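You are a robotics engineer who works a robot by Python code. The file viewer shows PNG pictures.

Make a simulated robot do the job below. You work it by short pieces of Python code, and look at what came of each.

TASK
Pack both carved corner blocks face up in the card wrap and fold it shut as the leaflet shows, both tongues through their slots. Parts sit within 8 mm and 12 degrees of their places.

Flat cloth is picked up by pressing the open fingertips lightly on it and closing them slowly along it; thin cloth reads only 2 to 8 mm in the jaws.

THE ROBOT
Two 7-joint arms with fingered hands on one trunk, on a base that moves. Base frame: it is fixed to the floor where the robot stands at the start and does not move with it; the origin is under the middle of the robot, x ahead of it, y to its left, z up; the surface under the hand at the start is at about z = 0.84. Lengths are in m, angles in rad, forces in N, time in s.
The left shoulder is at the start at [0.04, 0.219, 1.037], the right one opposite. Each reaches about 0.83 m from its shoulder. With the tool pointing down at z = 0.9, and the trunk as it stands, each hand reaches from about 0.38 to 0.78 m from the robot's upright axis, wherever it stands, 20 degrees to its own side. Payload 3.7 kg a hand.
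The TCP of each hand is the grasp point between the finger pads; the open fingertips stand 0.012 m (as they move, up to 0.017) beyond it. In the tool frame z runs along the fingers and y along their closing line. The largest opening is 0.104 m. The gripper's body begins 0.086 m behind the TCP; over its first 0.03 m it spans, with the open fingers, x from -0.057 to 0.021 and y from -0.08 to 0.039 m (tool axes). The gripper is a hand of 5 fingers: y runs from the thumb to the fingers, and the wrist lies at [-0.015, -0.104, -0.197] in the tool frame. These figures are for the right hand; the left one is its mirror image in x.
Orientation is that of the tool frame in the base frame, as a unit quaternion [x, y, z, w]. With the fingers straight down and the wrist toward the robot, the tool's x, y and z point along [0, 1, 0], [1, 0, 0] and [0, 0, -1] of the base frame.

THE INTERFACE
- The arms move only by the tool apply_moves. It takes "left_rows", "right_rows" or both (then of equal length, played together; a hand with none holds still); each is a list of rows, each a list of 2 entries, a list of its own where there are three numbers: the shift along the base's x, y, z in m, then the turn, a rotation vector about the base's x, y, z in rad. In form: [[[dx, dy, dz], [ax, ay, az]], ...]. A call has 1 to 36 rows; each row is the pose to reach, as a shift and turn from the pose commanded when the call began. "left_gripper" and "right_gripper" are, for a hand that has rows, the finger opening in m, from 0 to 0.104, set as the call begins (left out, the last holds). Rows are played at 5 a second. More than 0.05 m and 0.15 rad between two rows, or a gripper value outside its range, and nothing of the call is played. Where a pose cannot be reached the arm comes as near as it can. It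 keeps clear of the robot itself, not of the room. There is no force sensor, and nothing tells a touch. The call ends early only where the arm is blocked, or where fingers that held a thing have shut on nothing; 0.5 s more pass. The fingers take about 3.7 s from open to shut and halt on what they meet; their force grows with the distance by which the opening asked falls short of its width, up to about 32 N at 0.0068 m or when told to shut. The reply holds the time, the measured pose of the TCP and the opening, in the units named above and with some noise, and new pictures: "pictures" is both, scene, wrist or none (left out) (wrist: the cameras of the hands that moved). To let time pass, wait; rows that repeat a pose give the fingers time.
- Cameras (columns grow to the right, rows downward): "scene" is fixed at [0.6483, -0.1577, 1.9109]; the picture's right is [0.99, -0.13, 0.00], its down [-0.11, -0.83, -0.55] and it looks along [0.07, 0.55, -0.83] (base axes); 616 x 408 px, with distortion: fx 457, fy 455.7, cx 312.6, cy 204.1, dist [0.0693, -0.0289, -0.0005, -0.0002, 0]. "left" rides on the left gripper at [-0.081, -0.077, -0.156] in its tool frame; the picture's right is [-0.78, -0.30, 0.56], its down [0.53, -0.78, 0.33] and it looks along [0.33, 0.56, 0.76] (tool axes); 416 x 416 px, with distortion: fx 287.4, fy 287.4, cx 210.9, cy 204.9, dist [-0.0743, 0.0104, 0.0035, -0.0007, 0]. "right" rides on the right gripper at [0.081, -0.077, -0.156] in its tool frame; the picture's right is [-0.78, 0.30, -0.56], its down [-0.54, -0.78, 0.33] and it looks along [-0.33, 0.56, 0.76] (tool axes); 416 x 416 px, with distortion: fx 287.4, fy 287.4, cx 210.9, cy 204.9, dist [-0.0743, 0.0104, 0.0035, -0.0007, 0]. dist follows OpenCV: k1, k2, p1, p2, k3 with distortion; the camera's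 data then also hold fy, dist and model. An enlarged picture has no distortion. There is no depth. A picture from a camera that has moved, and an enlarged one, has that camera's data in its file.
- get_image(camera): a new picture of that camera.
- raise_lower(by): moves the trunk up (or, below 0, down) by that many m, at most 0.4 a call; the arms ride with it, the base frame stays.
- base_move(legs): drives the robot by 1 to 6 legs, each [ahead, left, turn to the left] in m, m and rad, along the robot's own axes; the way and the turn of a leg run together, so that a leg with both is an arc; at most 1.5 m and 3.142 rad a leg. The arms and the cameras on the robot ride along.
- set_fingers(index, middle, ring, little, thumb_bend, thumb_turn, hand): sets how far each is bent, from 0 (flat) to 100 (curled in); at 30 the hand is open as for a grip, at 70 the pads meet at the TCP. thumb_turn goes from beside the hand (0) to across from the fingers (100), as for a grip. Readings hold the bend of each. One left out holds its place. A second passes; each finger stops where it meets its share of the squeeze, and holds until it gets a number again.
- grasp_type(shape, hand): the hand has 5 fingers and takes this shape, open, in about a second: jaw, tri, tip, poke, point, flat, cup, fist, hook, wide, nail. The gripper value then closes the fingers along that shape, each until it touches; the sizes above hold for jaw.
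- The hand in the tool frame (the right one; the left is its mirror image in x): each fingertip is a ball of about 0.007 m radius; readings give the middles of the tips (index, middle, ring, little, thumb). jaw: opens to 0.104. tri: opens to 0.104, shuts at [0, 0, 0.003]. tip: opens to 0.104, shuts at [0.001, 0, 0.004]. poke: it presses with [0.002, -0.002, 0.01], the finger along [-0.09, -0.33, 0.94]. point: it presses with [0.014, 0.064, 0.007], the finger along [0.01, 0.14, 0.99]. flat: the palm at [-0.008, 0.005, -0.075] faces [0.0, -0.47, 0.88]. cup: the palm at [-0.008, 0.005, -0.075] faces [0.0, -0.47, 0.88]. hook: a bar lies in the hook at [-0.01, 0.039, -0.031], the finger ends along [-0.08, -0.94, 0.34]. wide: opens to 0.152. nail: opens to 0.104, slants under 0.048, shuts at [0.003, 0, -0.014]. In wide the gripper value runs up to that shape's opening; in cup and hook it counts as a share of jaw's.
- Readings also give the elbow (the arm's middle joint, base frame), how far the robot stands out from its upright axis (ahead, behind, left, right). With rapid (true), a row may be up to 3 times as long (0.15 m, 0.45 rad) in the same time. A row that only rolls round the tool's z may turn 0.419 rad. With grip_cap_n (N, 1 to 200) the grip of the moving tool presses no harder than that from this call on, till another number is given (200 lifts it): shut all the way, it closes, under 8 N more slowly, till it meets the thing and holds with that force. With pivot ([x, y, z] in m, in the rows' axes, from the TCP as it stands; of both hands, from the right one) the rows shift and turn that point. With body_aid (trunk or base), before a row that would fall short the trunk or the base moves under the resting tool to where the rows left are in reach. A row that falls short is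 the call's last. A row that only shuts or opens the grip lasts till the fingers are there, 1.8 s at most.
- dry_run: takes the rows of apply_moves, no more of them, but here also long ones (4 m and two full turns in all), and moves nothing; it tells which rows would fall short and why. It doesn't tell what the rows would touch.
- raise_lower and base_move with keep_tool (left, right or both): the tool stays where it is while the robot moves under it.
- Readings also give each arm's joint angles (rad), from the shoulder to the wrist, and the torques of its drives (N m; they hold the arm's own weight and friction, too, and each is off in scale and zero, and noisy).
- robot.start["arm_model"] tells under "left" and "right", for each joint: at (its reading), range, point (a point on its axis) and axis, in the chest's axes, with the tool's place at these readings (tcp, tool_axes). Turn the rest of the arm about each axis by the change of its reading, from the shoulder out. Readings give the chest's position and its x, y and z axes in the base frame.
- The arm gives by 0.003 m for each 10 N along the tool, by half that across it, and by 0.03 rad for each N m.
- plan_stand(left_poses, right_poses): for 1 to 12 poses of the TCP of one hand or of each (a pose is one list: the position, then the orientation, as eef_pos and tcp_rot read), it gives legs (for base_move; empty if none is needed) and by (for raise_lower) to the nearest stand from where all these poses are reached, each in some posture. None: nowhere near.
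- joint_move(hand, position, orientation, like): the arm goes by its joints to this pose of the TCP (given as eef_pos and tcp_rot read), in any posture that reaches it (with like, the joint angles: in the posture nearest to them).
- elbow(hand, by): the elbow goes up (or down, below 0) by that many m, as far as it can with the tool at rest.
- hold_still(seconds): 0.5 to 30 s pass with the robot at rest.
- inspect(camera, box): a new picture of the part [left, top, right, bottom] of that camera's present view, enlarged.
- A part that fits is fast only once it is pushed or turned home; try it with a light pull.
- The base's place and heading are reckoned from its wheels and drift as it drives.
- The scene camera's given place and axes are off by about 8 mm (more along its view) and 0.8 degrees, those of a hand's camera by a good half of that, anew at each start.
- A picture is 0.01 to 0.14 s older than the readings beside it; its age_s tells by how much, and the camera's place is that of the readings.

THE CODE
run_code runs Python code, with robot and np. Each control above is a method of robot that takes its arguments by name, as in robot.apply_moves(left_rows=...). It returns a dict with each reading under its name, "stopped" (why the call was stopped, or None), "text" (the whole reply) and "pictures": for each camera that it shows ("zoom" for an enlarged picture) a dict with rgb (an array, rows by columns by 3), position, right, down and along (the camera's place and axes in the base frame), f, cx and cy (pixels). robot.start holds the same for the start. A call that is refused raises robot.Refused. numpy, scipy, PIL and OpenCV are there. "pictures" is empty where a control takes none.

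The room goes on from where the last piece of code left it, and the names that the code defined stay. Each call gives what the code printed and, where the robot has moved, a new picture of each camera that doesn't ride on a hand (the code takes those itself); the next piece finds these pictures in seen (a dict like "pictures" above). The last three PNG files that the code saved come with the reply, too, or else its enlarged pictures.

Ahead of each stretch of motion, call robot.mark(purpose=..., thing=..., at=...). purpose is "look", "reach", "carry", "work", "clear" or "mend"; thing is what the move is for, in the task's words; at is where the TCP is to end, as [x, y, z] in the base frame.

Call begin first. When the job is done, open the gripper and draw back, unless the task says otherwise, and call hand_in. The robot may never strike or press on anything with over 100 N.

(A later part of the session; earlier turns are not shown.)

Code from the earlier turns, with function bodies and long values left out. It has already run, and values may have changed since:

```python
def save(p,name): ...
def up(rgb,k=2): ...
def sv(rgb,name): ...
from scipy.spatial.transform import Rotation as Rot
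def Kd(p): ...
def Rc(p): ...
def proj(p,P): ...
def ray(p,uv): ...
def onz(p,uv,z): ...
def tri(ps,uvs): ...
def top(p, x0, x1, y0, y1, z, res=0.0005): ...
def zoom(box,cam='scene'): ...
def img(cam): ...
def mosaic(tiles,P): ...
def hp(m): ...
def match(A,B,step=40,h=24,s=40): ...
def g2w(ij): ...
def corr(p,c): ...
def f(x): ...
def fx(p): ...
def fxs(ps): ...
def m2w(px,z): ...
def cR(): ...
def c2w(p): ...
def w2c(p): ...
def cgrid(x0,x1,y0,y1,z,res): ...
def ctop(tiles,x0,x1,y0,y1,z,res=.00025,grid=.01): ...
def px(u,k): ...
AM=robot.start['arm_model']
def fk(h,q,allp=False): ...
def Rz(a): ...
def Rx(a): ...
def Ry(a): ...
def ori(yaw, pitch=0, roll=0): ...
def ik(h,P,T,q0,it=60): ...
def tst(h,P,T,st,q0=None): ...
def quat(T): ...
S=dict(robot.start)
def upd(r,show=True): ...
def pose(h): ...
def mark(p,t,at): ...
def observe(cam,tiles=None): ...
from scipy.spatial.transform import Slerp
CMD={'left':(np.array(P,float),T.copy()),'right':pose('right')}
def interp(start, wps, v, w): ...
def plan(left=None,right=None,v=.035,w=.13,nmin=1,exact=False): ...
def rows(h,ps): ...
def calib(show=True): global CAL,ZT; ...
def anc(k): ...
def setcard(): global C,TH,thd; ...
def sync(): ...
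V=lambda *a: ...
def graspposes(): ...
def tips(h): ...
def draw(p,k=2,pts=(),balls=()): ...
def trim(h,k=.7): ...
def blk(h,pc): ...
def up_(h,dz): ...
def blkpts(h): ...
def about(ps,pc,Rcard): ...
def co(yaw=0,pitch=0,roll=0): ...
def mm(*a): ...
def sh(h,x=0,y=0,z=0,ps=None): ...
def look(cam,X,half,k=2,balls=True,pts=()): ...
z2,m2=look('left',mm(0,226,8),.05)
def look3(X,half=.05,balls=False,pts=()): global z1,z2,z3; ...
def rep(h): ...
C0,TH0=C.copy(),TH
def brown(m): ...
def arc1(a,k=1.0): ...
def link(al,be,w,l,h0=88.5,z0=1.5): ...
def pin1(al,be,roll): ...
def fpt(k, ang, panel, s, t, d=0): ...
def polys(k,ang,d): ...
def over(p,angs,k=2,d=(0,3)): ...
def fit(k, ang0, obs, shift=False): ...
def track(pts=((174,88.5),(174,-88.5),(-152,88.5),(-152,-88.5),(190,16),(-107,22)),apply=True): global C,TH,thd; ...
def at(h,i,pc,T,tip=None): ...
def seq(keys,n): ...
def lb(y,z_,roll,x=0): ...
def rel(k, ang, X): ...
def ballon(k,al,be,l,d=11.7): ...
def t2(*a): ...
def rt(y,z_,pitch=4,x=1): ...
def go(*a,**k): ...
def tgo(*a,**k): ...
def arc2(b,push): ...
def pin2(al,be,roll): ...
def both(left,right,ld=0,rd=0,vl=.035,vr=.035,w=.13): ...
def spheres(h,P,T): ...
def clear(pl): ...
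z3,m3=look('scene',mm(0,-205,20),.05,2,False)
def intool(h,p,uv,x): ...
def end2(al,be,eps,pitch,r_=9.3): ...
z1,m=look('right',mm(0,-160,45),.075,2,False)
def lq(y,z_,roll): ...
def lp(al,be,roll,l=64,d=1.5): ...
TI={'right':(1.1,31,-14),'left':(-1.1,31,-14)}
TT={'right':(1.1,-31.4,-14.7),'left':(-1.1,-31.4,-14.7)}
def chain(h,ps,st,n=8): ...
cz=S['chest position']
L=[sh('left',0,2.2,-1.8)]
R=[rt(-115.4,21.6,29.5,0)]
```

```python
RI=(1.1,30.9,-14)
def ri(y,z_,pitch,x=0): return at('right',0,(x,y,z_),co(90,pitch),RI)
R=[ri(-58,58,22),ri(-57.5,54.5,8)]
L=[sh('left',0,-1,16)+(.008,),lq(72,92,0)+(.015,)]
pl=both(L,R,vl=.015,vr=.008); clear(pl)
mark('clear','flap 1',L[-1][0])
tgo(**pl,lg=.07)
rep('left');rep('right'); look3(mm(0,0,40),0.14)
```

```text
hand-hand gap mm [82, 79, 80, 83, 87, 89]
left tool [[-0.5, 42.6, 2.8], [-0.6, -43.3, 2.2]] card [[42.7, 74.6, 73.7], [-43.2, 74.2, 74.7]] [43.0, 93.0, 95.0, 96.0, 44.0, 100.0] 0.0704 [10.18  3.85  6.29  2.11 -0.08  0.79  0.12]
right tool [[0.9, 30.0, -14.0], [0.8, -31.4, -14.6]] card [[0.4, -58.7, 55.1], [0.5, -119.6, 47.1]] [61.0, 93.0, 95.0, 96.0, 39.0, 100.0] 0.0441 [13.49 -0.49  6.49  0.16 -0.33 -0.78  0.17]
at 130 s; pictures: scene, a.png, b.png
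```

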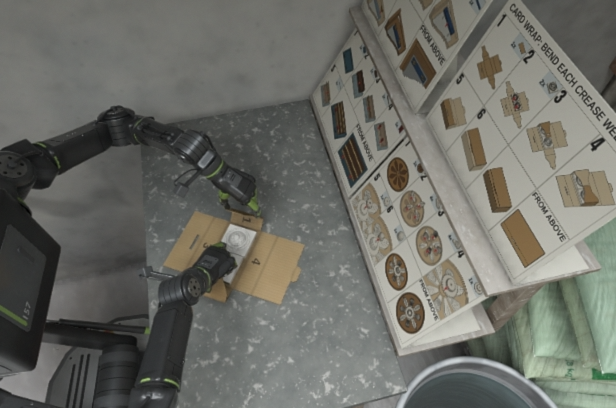

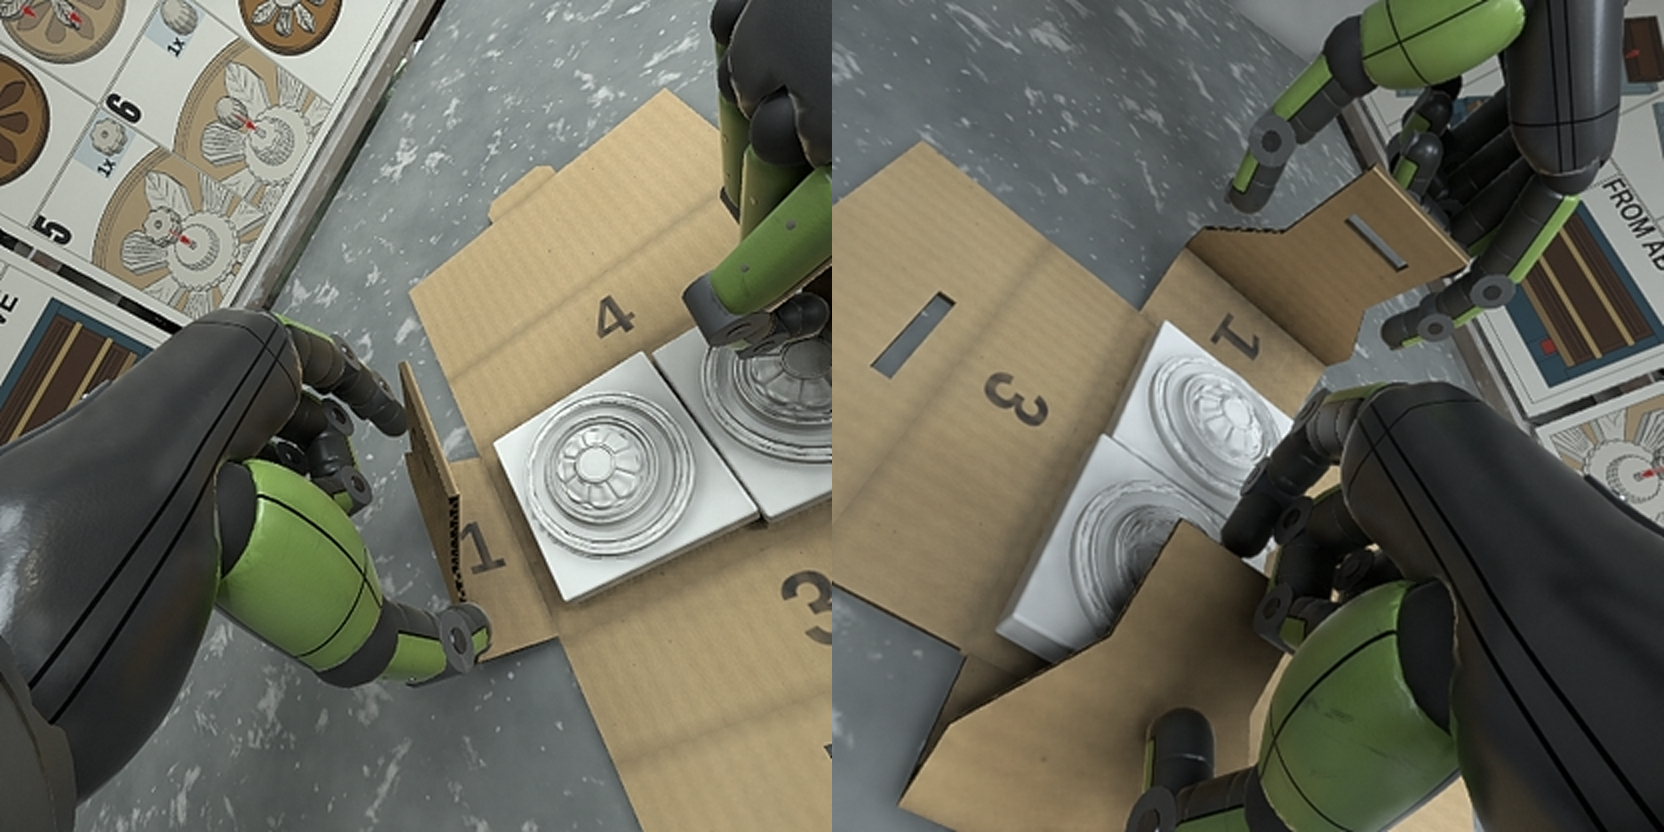

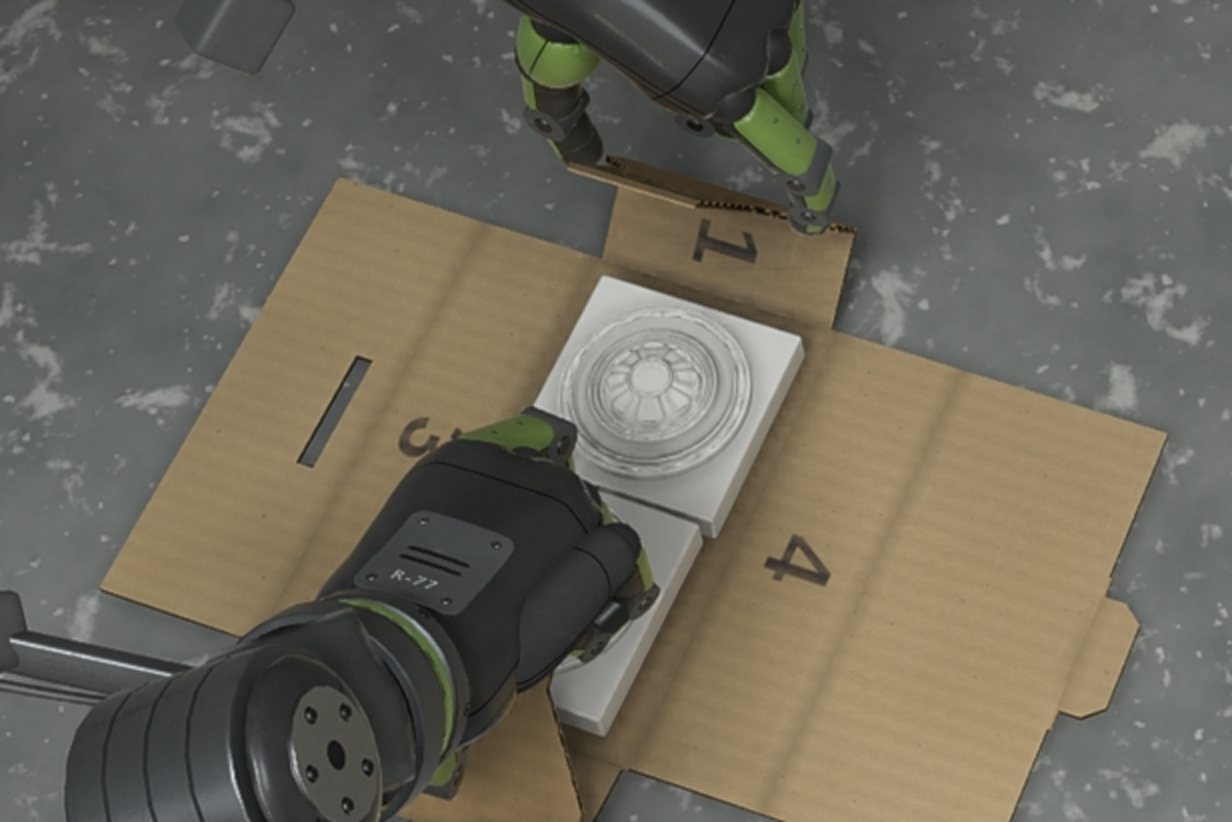

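```python
fit(2,[8,145],[(z1,(67,803),1,0,-45.3,3),(z1,(124,719),1,20.3,-45.3,3),(z1,(279,636),1,54.5,-23.2,3),(z1,(348,519),1,89,-23.2,3)])
a1=fit(1,[20,110],[(z3,(567,163),1,110.8,-23.2,3),(z3,(697,202),1,110.8,23.2,3),(z3,(857,230),1,0,45.3,3),(z2,(451,495),1,110.8,-23.2,3),(z2,(401,363),1,110.8,23.2,3),(z1,(542,167),1,110.8,-23.2,0),(z1,(637,264),1,110.8,23.2,0)])
za,ma=look('left',mm(10,70,90),.045,2,False); zb,mb=look('right',mm(0,70,80),.07,2,False); sv(np.hstack([ma,mb]),'a.png')
```

```text
flap 2 angles [ -5.9 142.5] shift [ 1.4 -6.8] res mm [ 1.9 -5.5 -0.5 -2.  -1.1  0.1  0.5  1.5]
flap 1 angles [55.7 70.2] shift [ 0.1 -4.6] res mm [-1.   0.4 -1.2  0.3  0.7 -7.8 -0.3 -0.5 -1.  -1.8  0.6 -0.2  1.   0.4]
at 130 s; pictures: a.png
```

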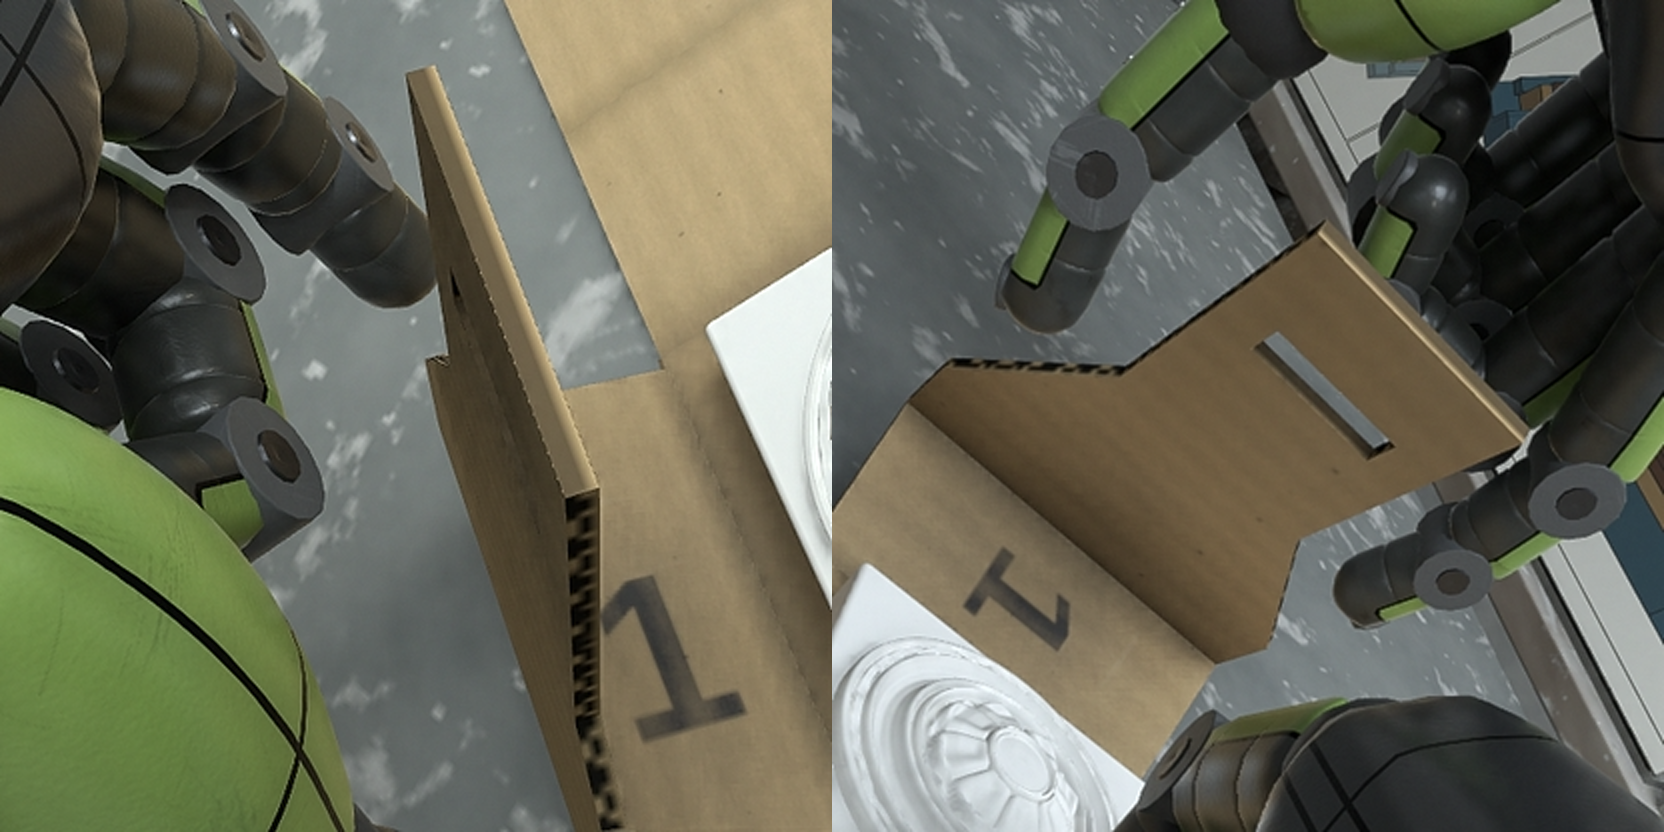

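```python
o2=[(z1,(67,803),1,0,-45.3,3),(z1,(124,719),1,20.3,-45.3,3),(z1,(279,636),1,54.5,-23.2,3),(z1,(348,519),1,89,-23.2,3)]
o1=[(z3,(567,163),1,110.8,-23.2,3),(z3,(697,202),1,110.8,23.2,3),(z3,(857,230),1,0,45.3,3),(z2,(451,495),1,110.8,-23.2,3),(z2,(401,363),1,110.8,23.2,3),(z1,(542,167),1,110.8,-23.2,0),(z1,(637,264),1,110.8,23.2,0)]
fit(1,[20,110],o1,True)
C=c2w([0,-.014,0]); track(); track()
print('moved from start',np.round((C-C0)*1000,1))
a2=fit(2,[8,145],o2); a1=fit(1,[40,80],o1)
sv(np.hstack([over(z2,{1:a1}),over(z1,{1:a1,2:list(a2)+[87],3:[0,0]})]),'a.png')
```

```text
flap 1 angles [42.4 79.4] shift [  0.2 -16.6] res mm [-0.2  0.2 -0.4  0.1 -0.7 -0.4 -0.6  0.3 -1.1 -0.6 -0.3  0.4 -0.1  0.8]
  moves [[0.0, -3.2], [-0.8, -3.2], [-13.6, -14.4], [-11.2, 12.8], [-0.4, -3.2], [-0.4, -1.6]]
card moved [-0.4 -2.2] mm -0.31 deg; n 4
  moves [[0.0, 0.0], [0.0, 0.0], [-10.0, -14.0], [0.0, 0.0], [0.0, 0.0], [0.0, 0.0]]
card moved [0. 0.] mm 0.0 deg; n 5
moved from start [1.6 2.2 0. ]
flap 2 angles [ 11.9 134.7] shift [0.8 0.2] res mm [ 0.2  0.2 -0.9  0.5 -0.1 -0.4  0.2 -0.6]
flap 1 angles [42.6 79.3] shift [ 0.2 -0.1] res mm [-0.2  0.1 -0.6  0.2 -0.5 -0.3 -0.7  0.4 -1.  -0.6 -0.3  0.2 -0.1  0.8]
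at 130 s; pictures: a.png
```

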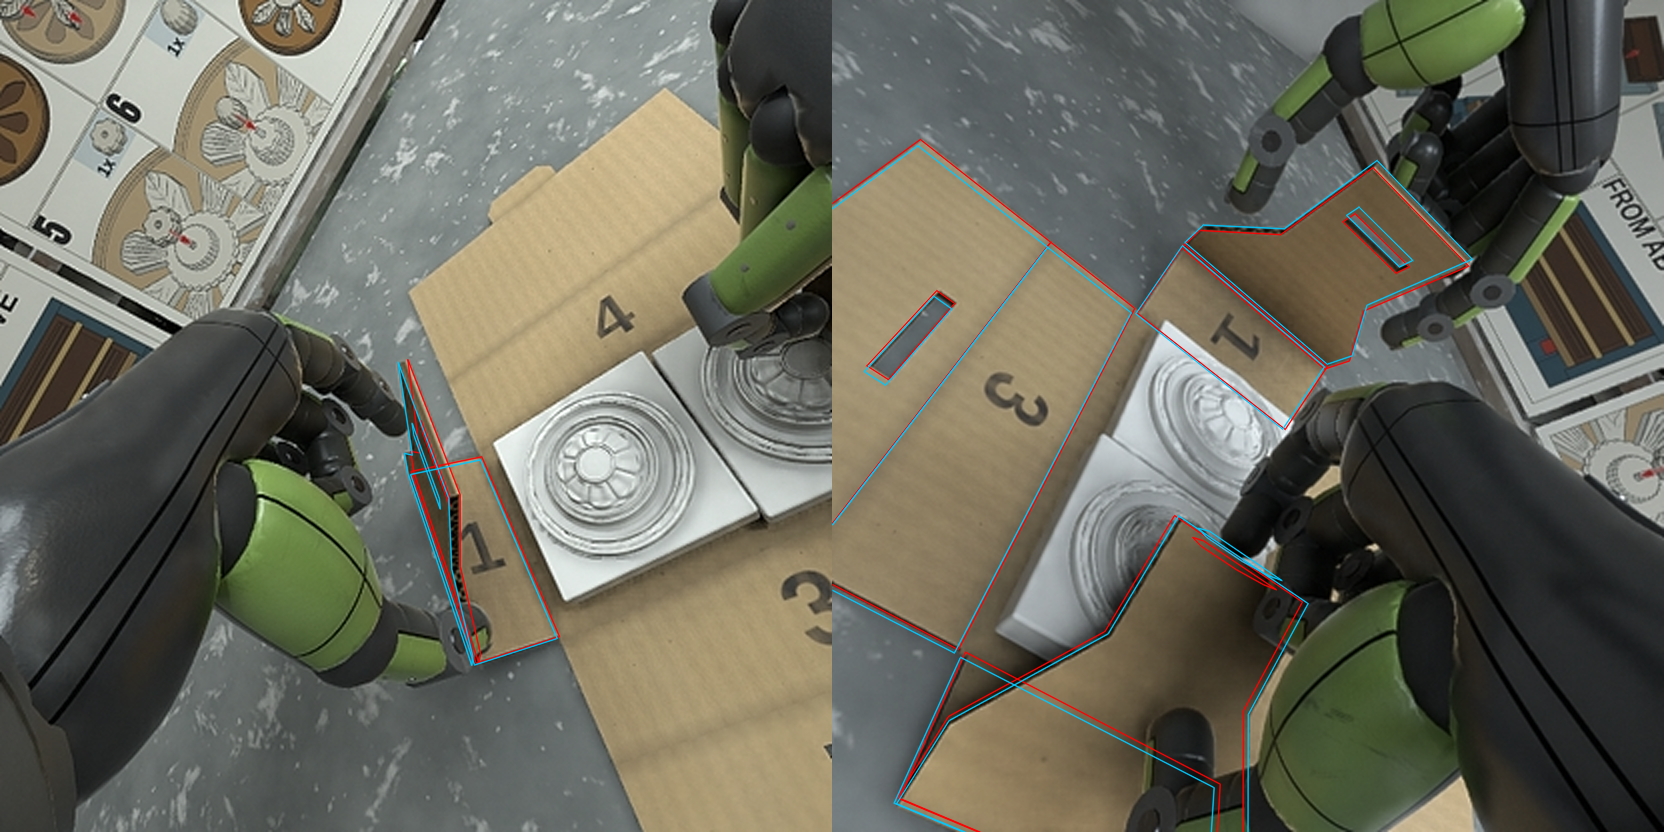

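```python
L=[lp(42.6,79.3,-3,62,2)]
mark('reach','flap 1',L[-1][0])
tgo(left=L,lg=.052,nmin=4)
rep('left')
X=mm(*fpt(1,[42.6,79.3],1,62,0,1.5)); look3(X,.05,True,[mm(*fpt(1,[42.6,79.3],1,62,t,1.5)) for t in(-23.2,23.2)])
print(np.round(fpt(1,[42.6,79.3],1,62,0,2),1))
```

```text
left tool [[-0.9, 28.7, -9.6], [0.7, -30.8, -8.3]] card [[30.0, 86.4, 73.8], [-29.5, 87.7, 72.4]] [60.0, 95.0, 97.0, 98.0, 37.0, 100.0] 0.055 [10.03  4.21  6.14  1.78 -0.17  0.82  0.11]
[ 0.  83.9 79.9]
at 131 s; pictures: scene, a.png, b.png
```

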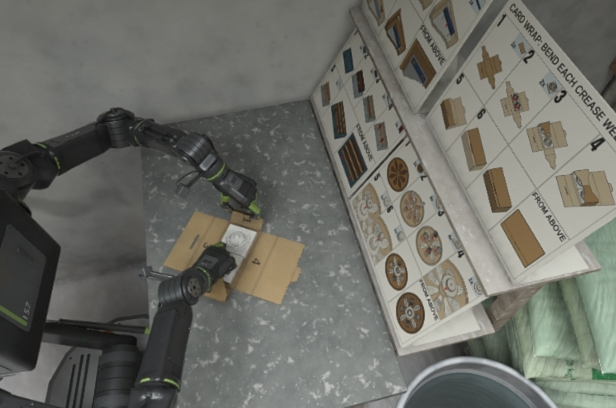

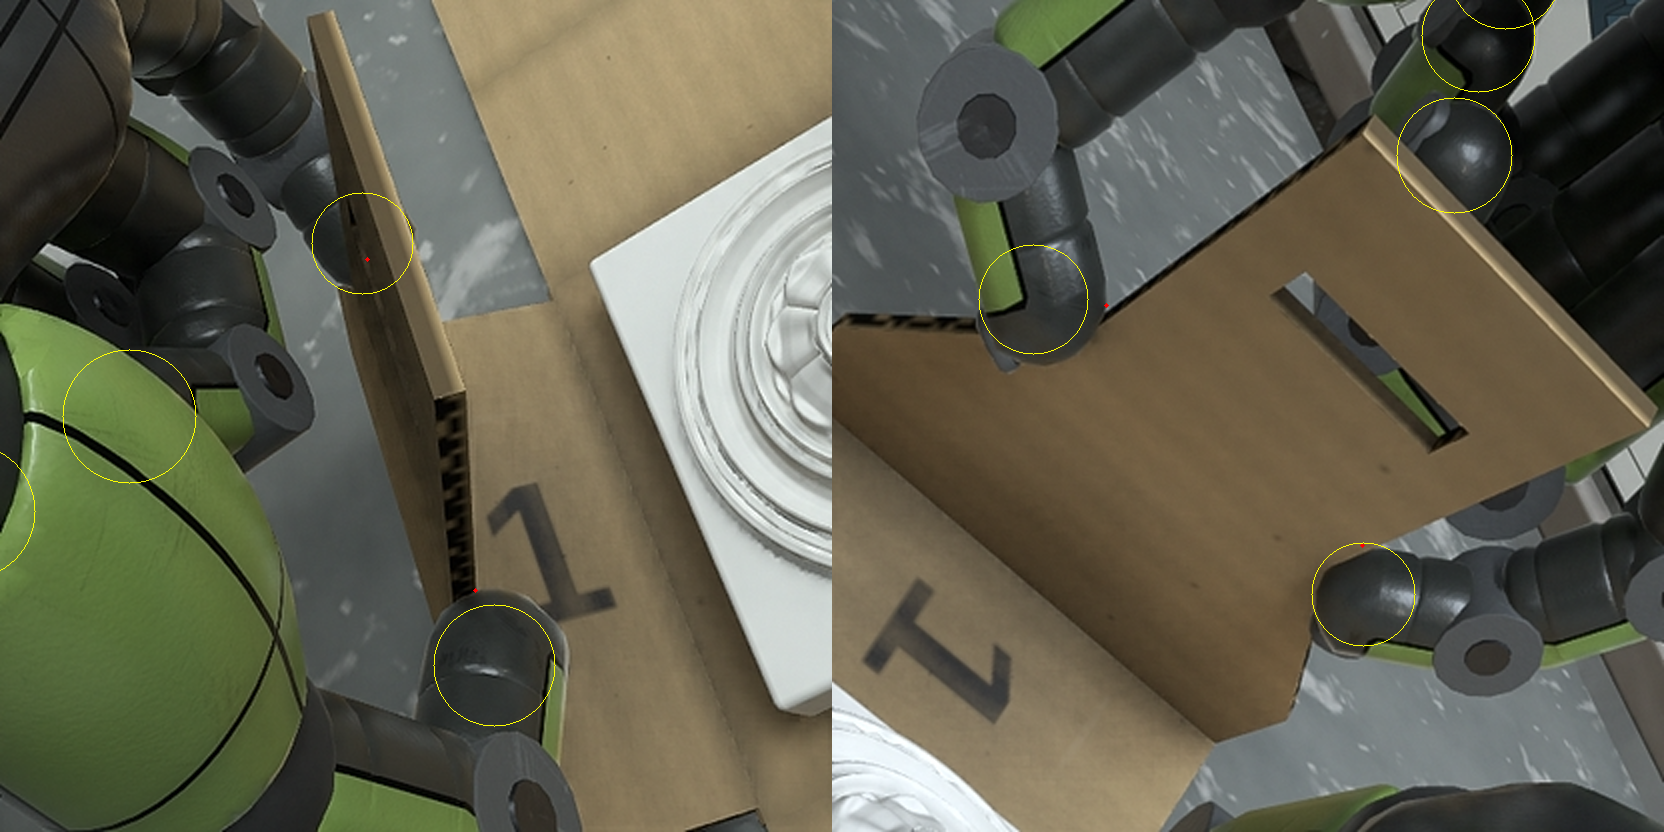

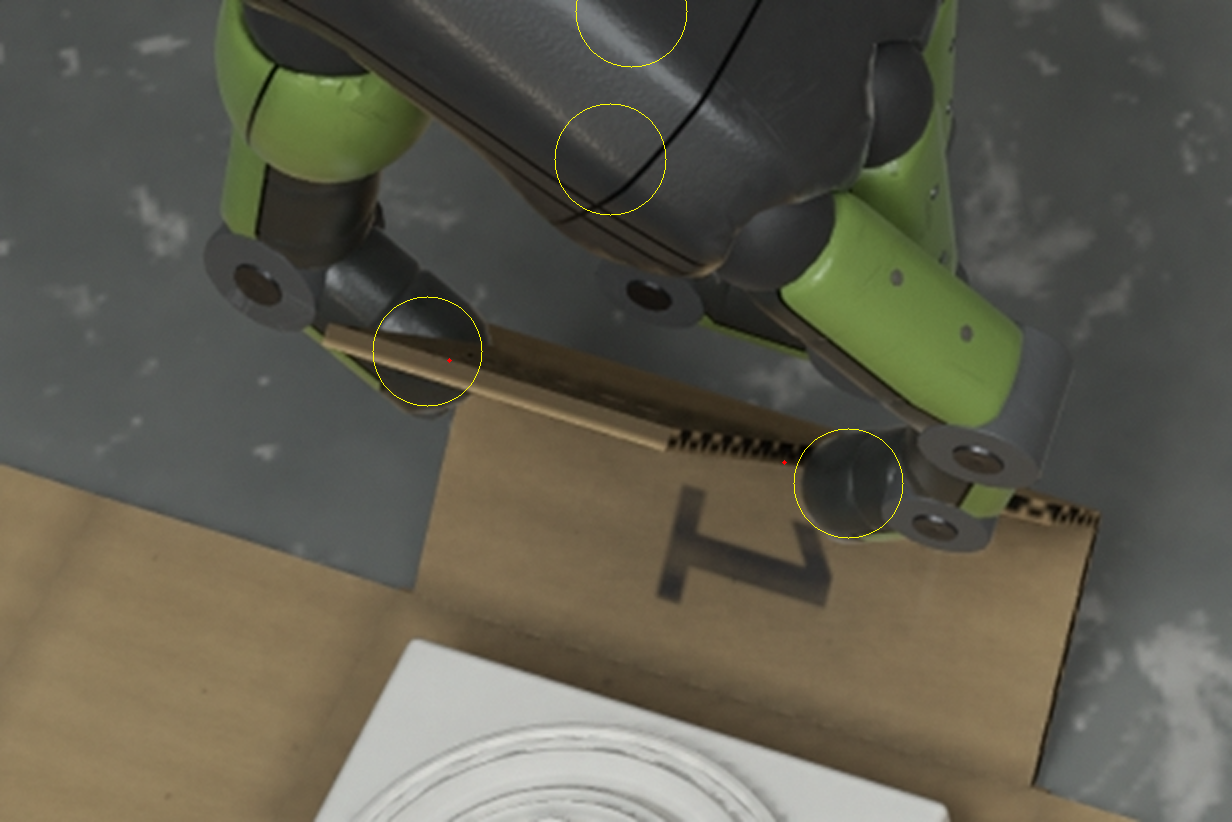

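```python
r=robot.get_image(camera='left'); print([k for k in r.keys()]); upd(r,False); rep('left'); rep('right')
a1=fit(1,[42,80],[(z2,(436,398),1,110.8,-23.2,3),(z2,(463,392),1,110.8,-23.2,0),(z2,(309,16),1,110.8,23.2,3),(z2,(333,11),1,110.8,23.2,0),(z1,(534,131),1,110.8,-23.2,0),(z1,(817,427),1,110.8,23.2,0),(z1,(428,721),1,20.3,45.3,0),(z3,(324,344),1,110.8,-23.2,0),(z3,(666,450),1,110.8,23.2,0)])
def inpanel(k,ang,p,panel=1):
    o=fpt(k,ang,panel,0,0,0); e=fpt(k,ang,panel,1,0,0)-o; t=fpt(k,ang,panel,0,1,0)-o; n=fpt(k,ang,panel,0,0,1)-o
    return np.round((np.array(p)-o)@np.array([e,t,n]).T,1)
print(inpanel(1,a1,w2c(tips('left'))[[0,4]]*1000))
```

```text
['stopped', 'text', 'taken', 'pictures']
left tool [[-0.9, 28.7, -9.6], [0.7, -30.8, -8.3]] card [[30.0, 86.4, 73.8], [-29.5, 87.7, 72.4]] [60.0, 95.0, 97.0, 98.0, 37.0, 100.0] 0.055 [10.03  4.21  6.14  1.78 -0.17  0.82  0.11]
right tool [[0.9, 30.0, -14.0], [0.8, -31.4, -14.6]] card [[0.8, -42.4, 55.3], [1.3, -103.2, 47.3]] [61.0, 93.0, 95.0, 96.0, 39.0, 100.0] 0.048 [14.1   0.22  6.36  0.23 -0.18 -0.83  0.11]
flap 1 angles [39.8 81.1] shift [ 0.7 -0.6] res mm [-0.3  0.7  0.2  0.4 -0.5  0.5 -0.1  0.3 -1.  -0.  -0.4  0.1  3.   0.4 -0.8  0.2 -0.2  0.2]
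[[ 57.3  30.   -0.4]
 [ 55.4 -29.5  -0.1]]
at 131 s; pictures: none, as the robot has not moved
```

```python
tgo(left=[sh('left',0,1.2,0)],lg=.036,nmin=3,grip_cap_n=6)
rep('left')
X=mm(*fpt(1,[42.6,79.3],1,72,0,1.5)); look3(X,.06,True)
```

```text
left tool [[-0.7, 28.9, -9.7], [0.4, -30.5, -11.1]] card [[30.3, 86.4, 73.6], [-29.1, 87.5, 74.9]] [61.0, 100.0, 100.0, 100.0, 38.0, 100.0] 0.0529 [10.36  4.37  5.84  2.01 -0.08  0.82  0.12]
at 132 s; pictures: scene, a.png, b.png
```

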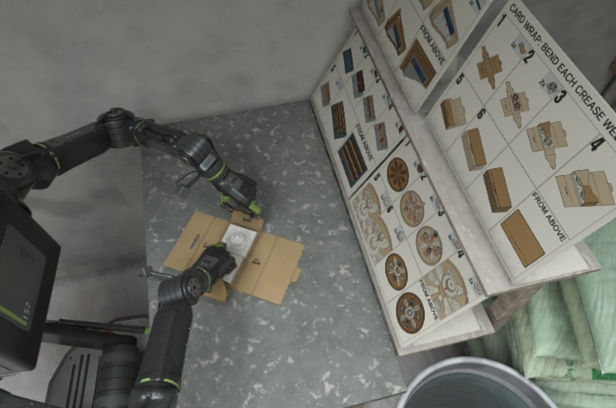

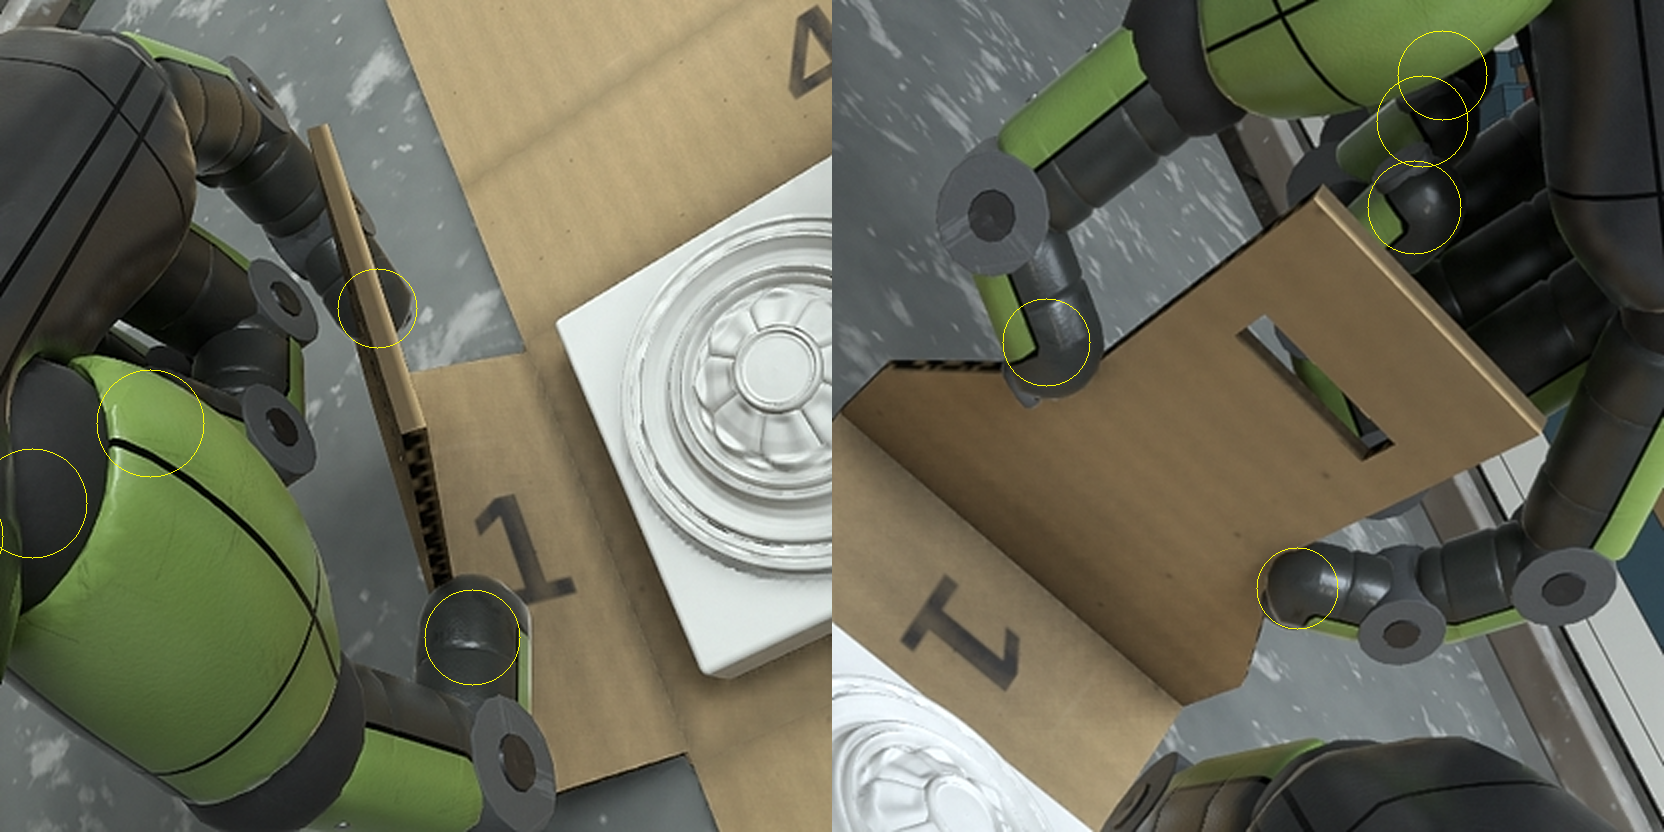

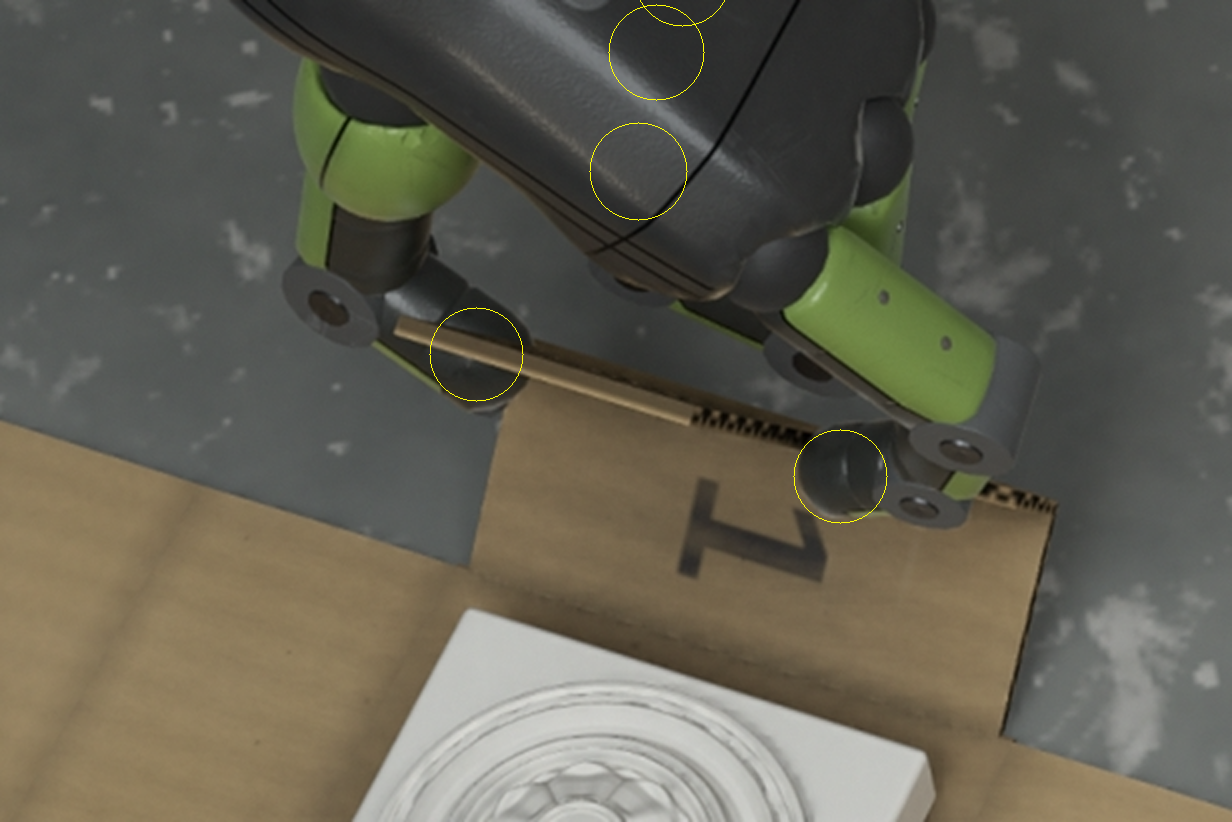

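```python
LP=(-.3,0,-10.5)
L=[lp(42,79.5,-3,67,3.2)]
mark('mend','flap 1',L[-1][0])
tgo(left=[CMD['left'],CMD['left']]+plan(left=L,nmin=2)['left'],exact=True,lg=.061)
rep('left')
X=mm(*fpt(1,[42.6,79.3],1,72,0,1.5)); look3(X,.06,True)
```

```text
left tool [[-0.6, 36.7, -3.8], [-0.1, -37.7, -5.7]] card [[38.2, 84.6, 76.9], [-36.2, 84.8, 78.7]] [50.0, 93.0, 96.0, 98.0, 38.0, 100.0] 0.0608 [10.17  4.05  5.75  2.18 -0.15  0.7   0.12]
at 134 s; pictures: scene, a.png, b.png
```

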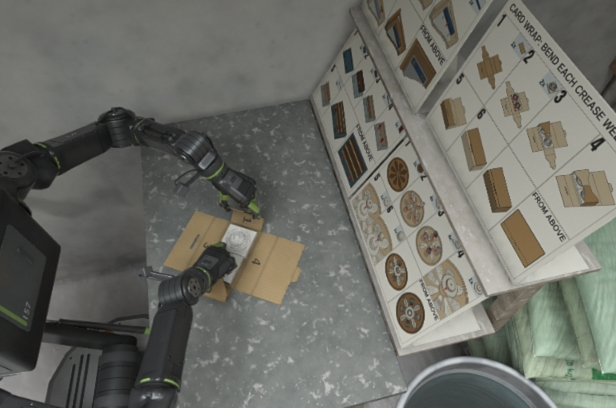

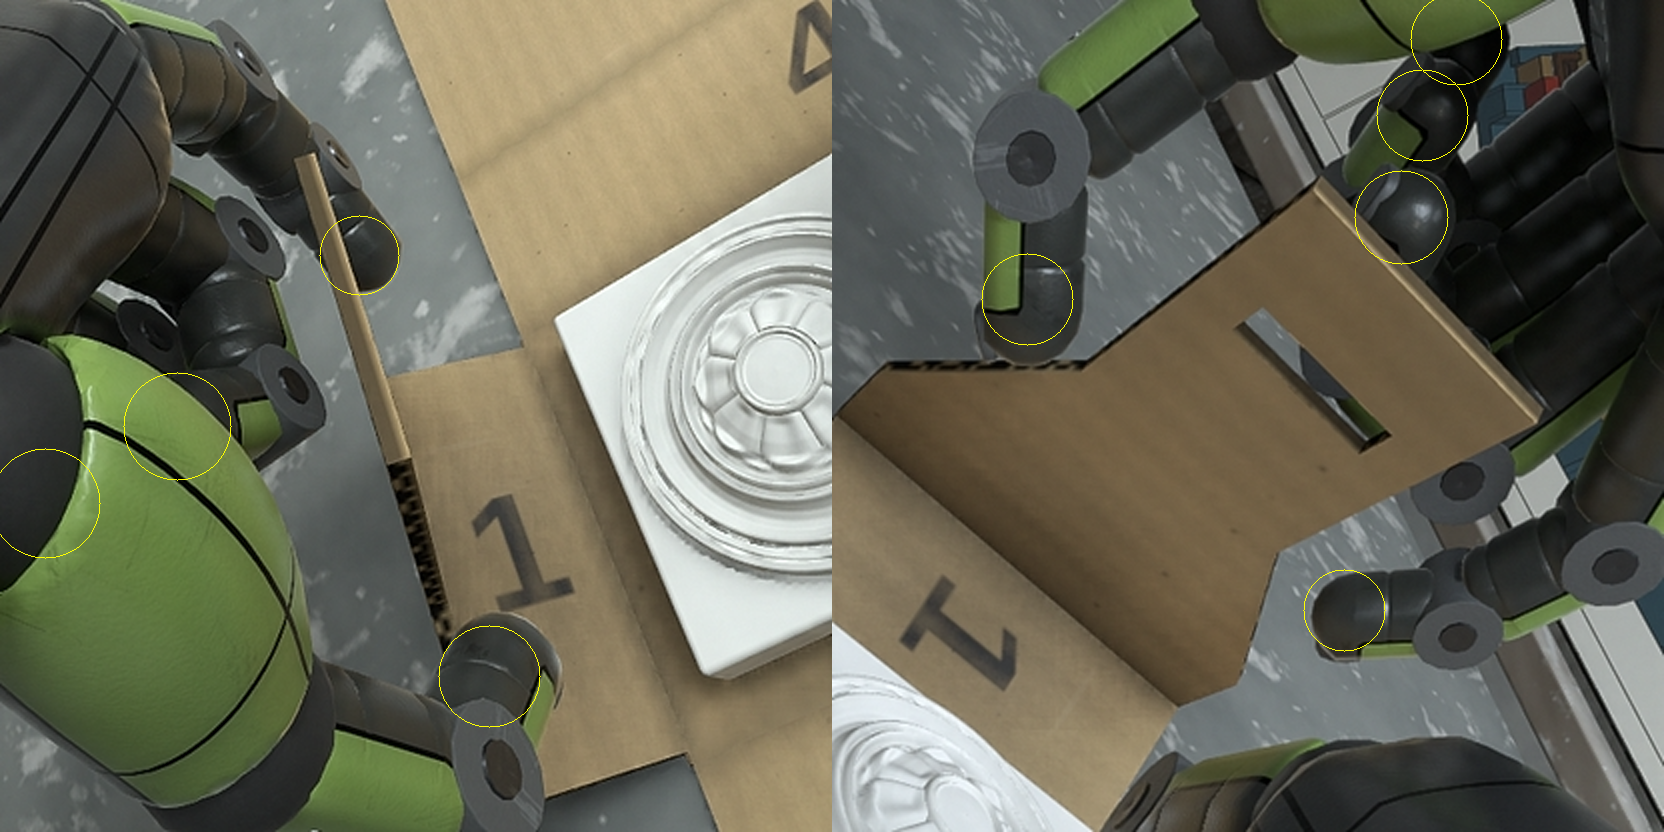

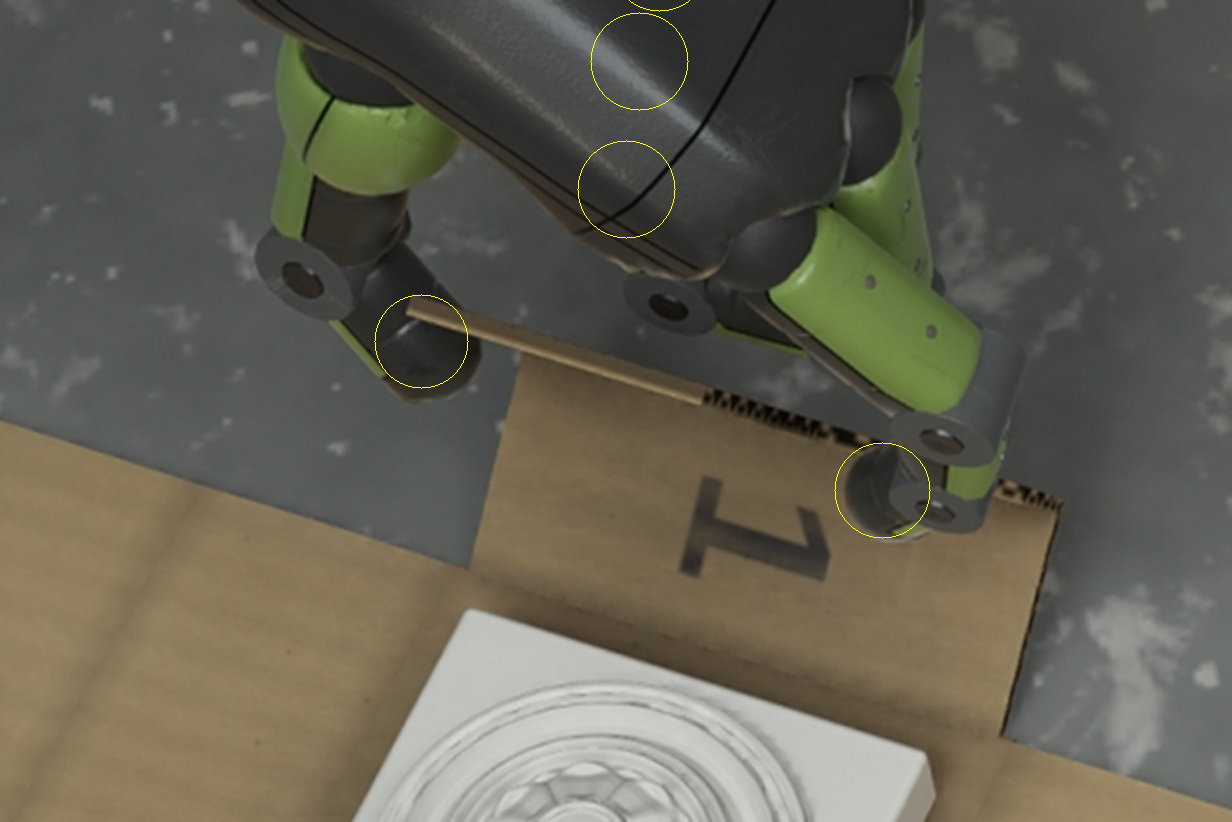

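```python
a1=fit(1,[40,78],[(z2,(387,463),1,110.8,-23.2,3),(z2,(410,458),1,110.8,-23.2,0),(z2,(296,159),1,110.8,23.2,3),(z2,(315,154),1,110.8,23.2,0),(z1,(481,188),1,110.8,-23.2,0),(z1,(702,421),1,110.8,23.2,0),(z1,(408,682),1,20.3,45.3,0),(z1,(346,707),1,1.2,45.3,0),(z1,(447,553),1,55.3,23.2,0),(z3,(406,313),1,110.8,-23.2,0),(z3,(700,402),1,110.8,23.2,0),(z3,(1063,502),1,0,45.3,3)])
print(inpanel(1,a1,w2c(tips('left'))[[0,4]]*1000))
P,T=pose('left'); print(inpanel(1,a1,w2c(P+T@V(*LP)/1000)*1000),S['t'])
```

```text
flap 1 angles [39.1 79.1] shift [1.1 0.4] res mm [-0.6 -0.2 -0.3 -0.5 -1.2 -0.9 -0.8 -1.1 -0.6 -0.2  0.1  0.3 -1.4  0.3 -0.9 -0.  -1.  -0.  -0.9  0.4 -0.3  0.6 -0.6 -0.8]
[[ 61.2  38.2  -3.4]
 [ 62.7 -36.2  -2.3]]
[66.8  1.5  0.1] 134.4
at 134 s; pictures: none, as the robot has not moved
```

```python
L=[sh('left',0,2.6,1.2)]
mark('reach','flap 1',L[-1][0])
tgo(left=L*4,exact=True,lg=.036,grip_cap_n=6)
rep('left')
X=mm(*fpt(1,[42.6,79.3],1,72,0,1.5)); look3(X,.06,True)
```

```text
left tool [[-2.3, 26.3, -13.3], [-1.3, -29.4, -15.3]] card [[27.5, 84.9, 87.1], [-28.2, 85.7, 89.0]] [66.0, 93.0, 95.0, 96.0, 41.0, 100.0] 0.0398 [10.13  4.07  5.95  1.79 -0.09  0.64  0.1 ]
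at 136 s; pictures: scene, a.png, b.png
```

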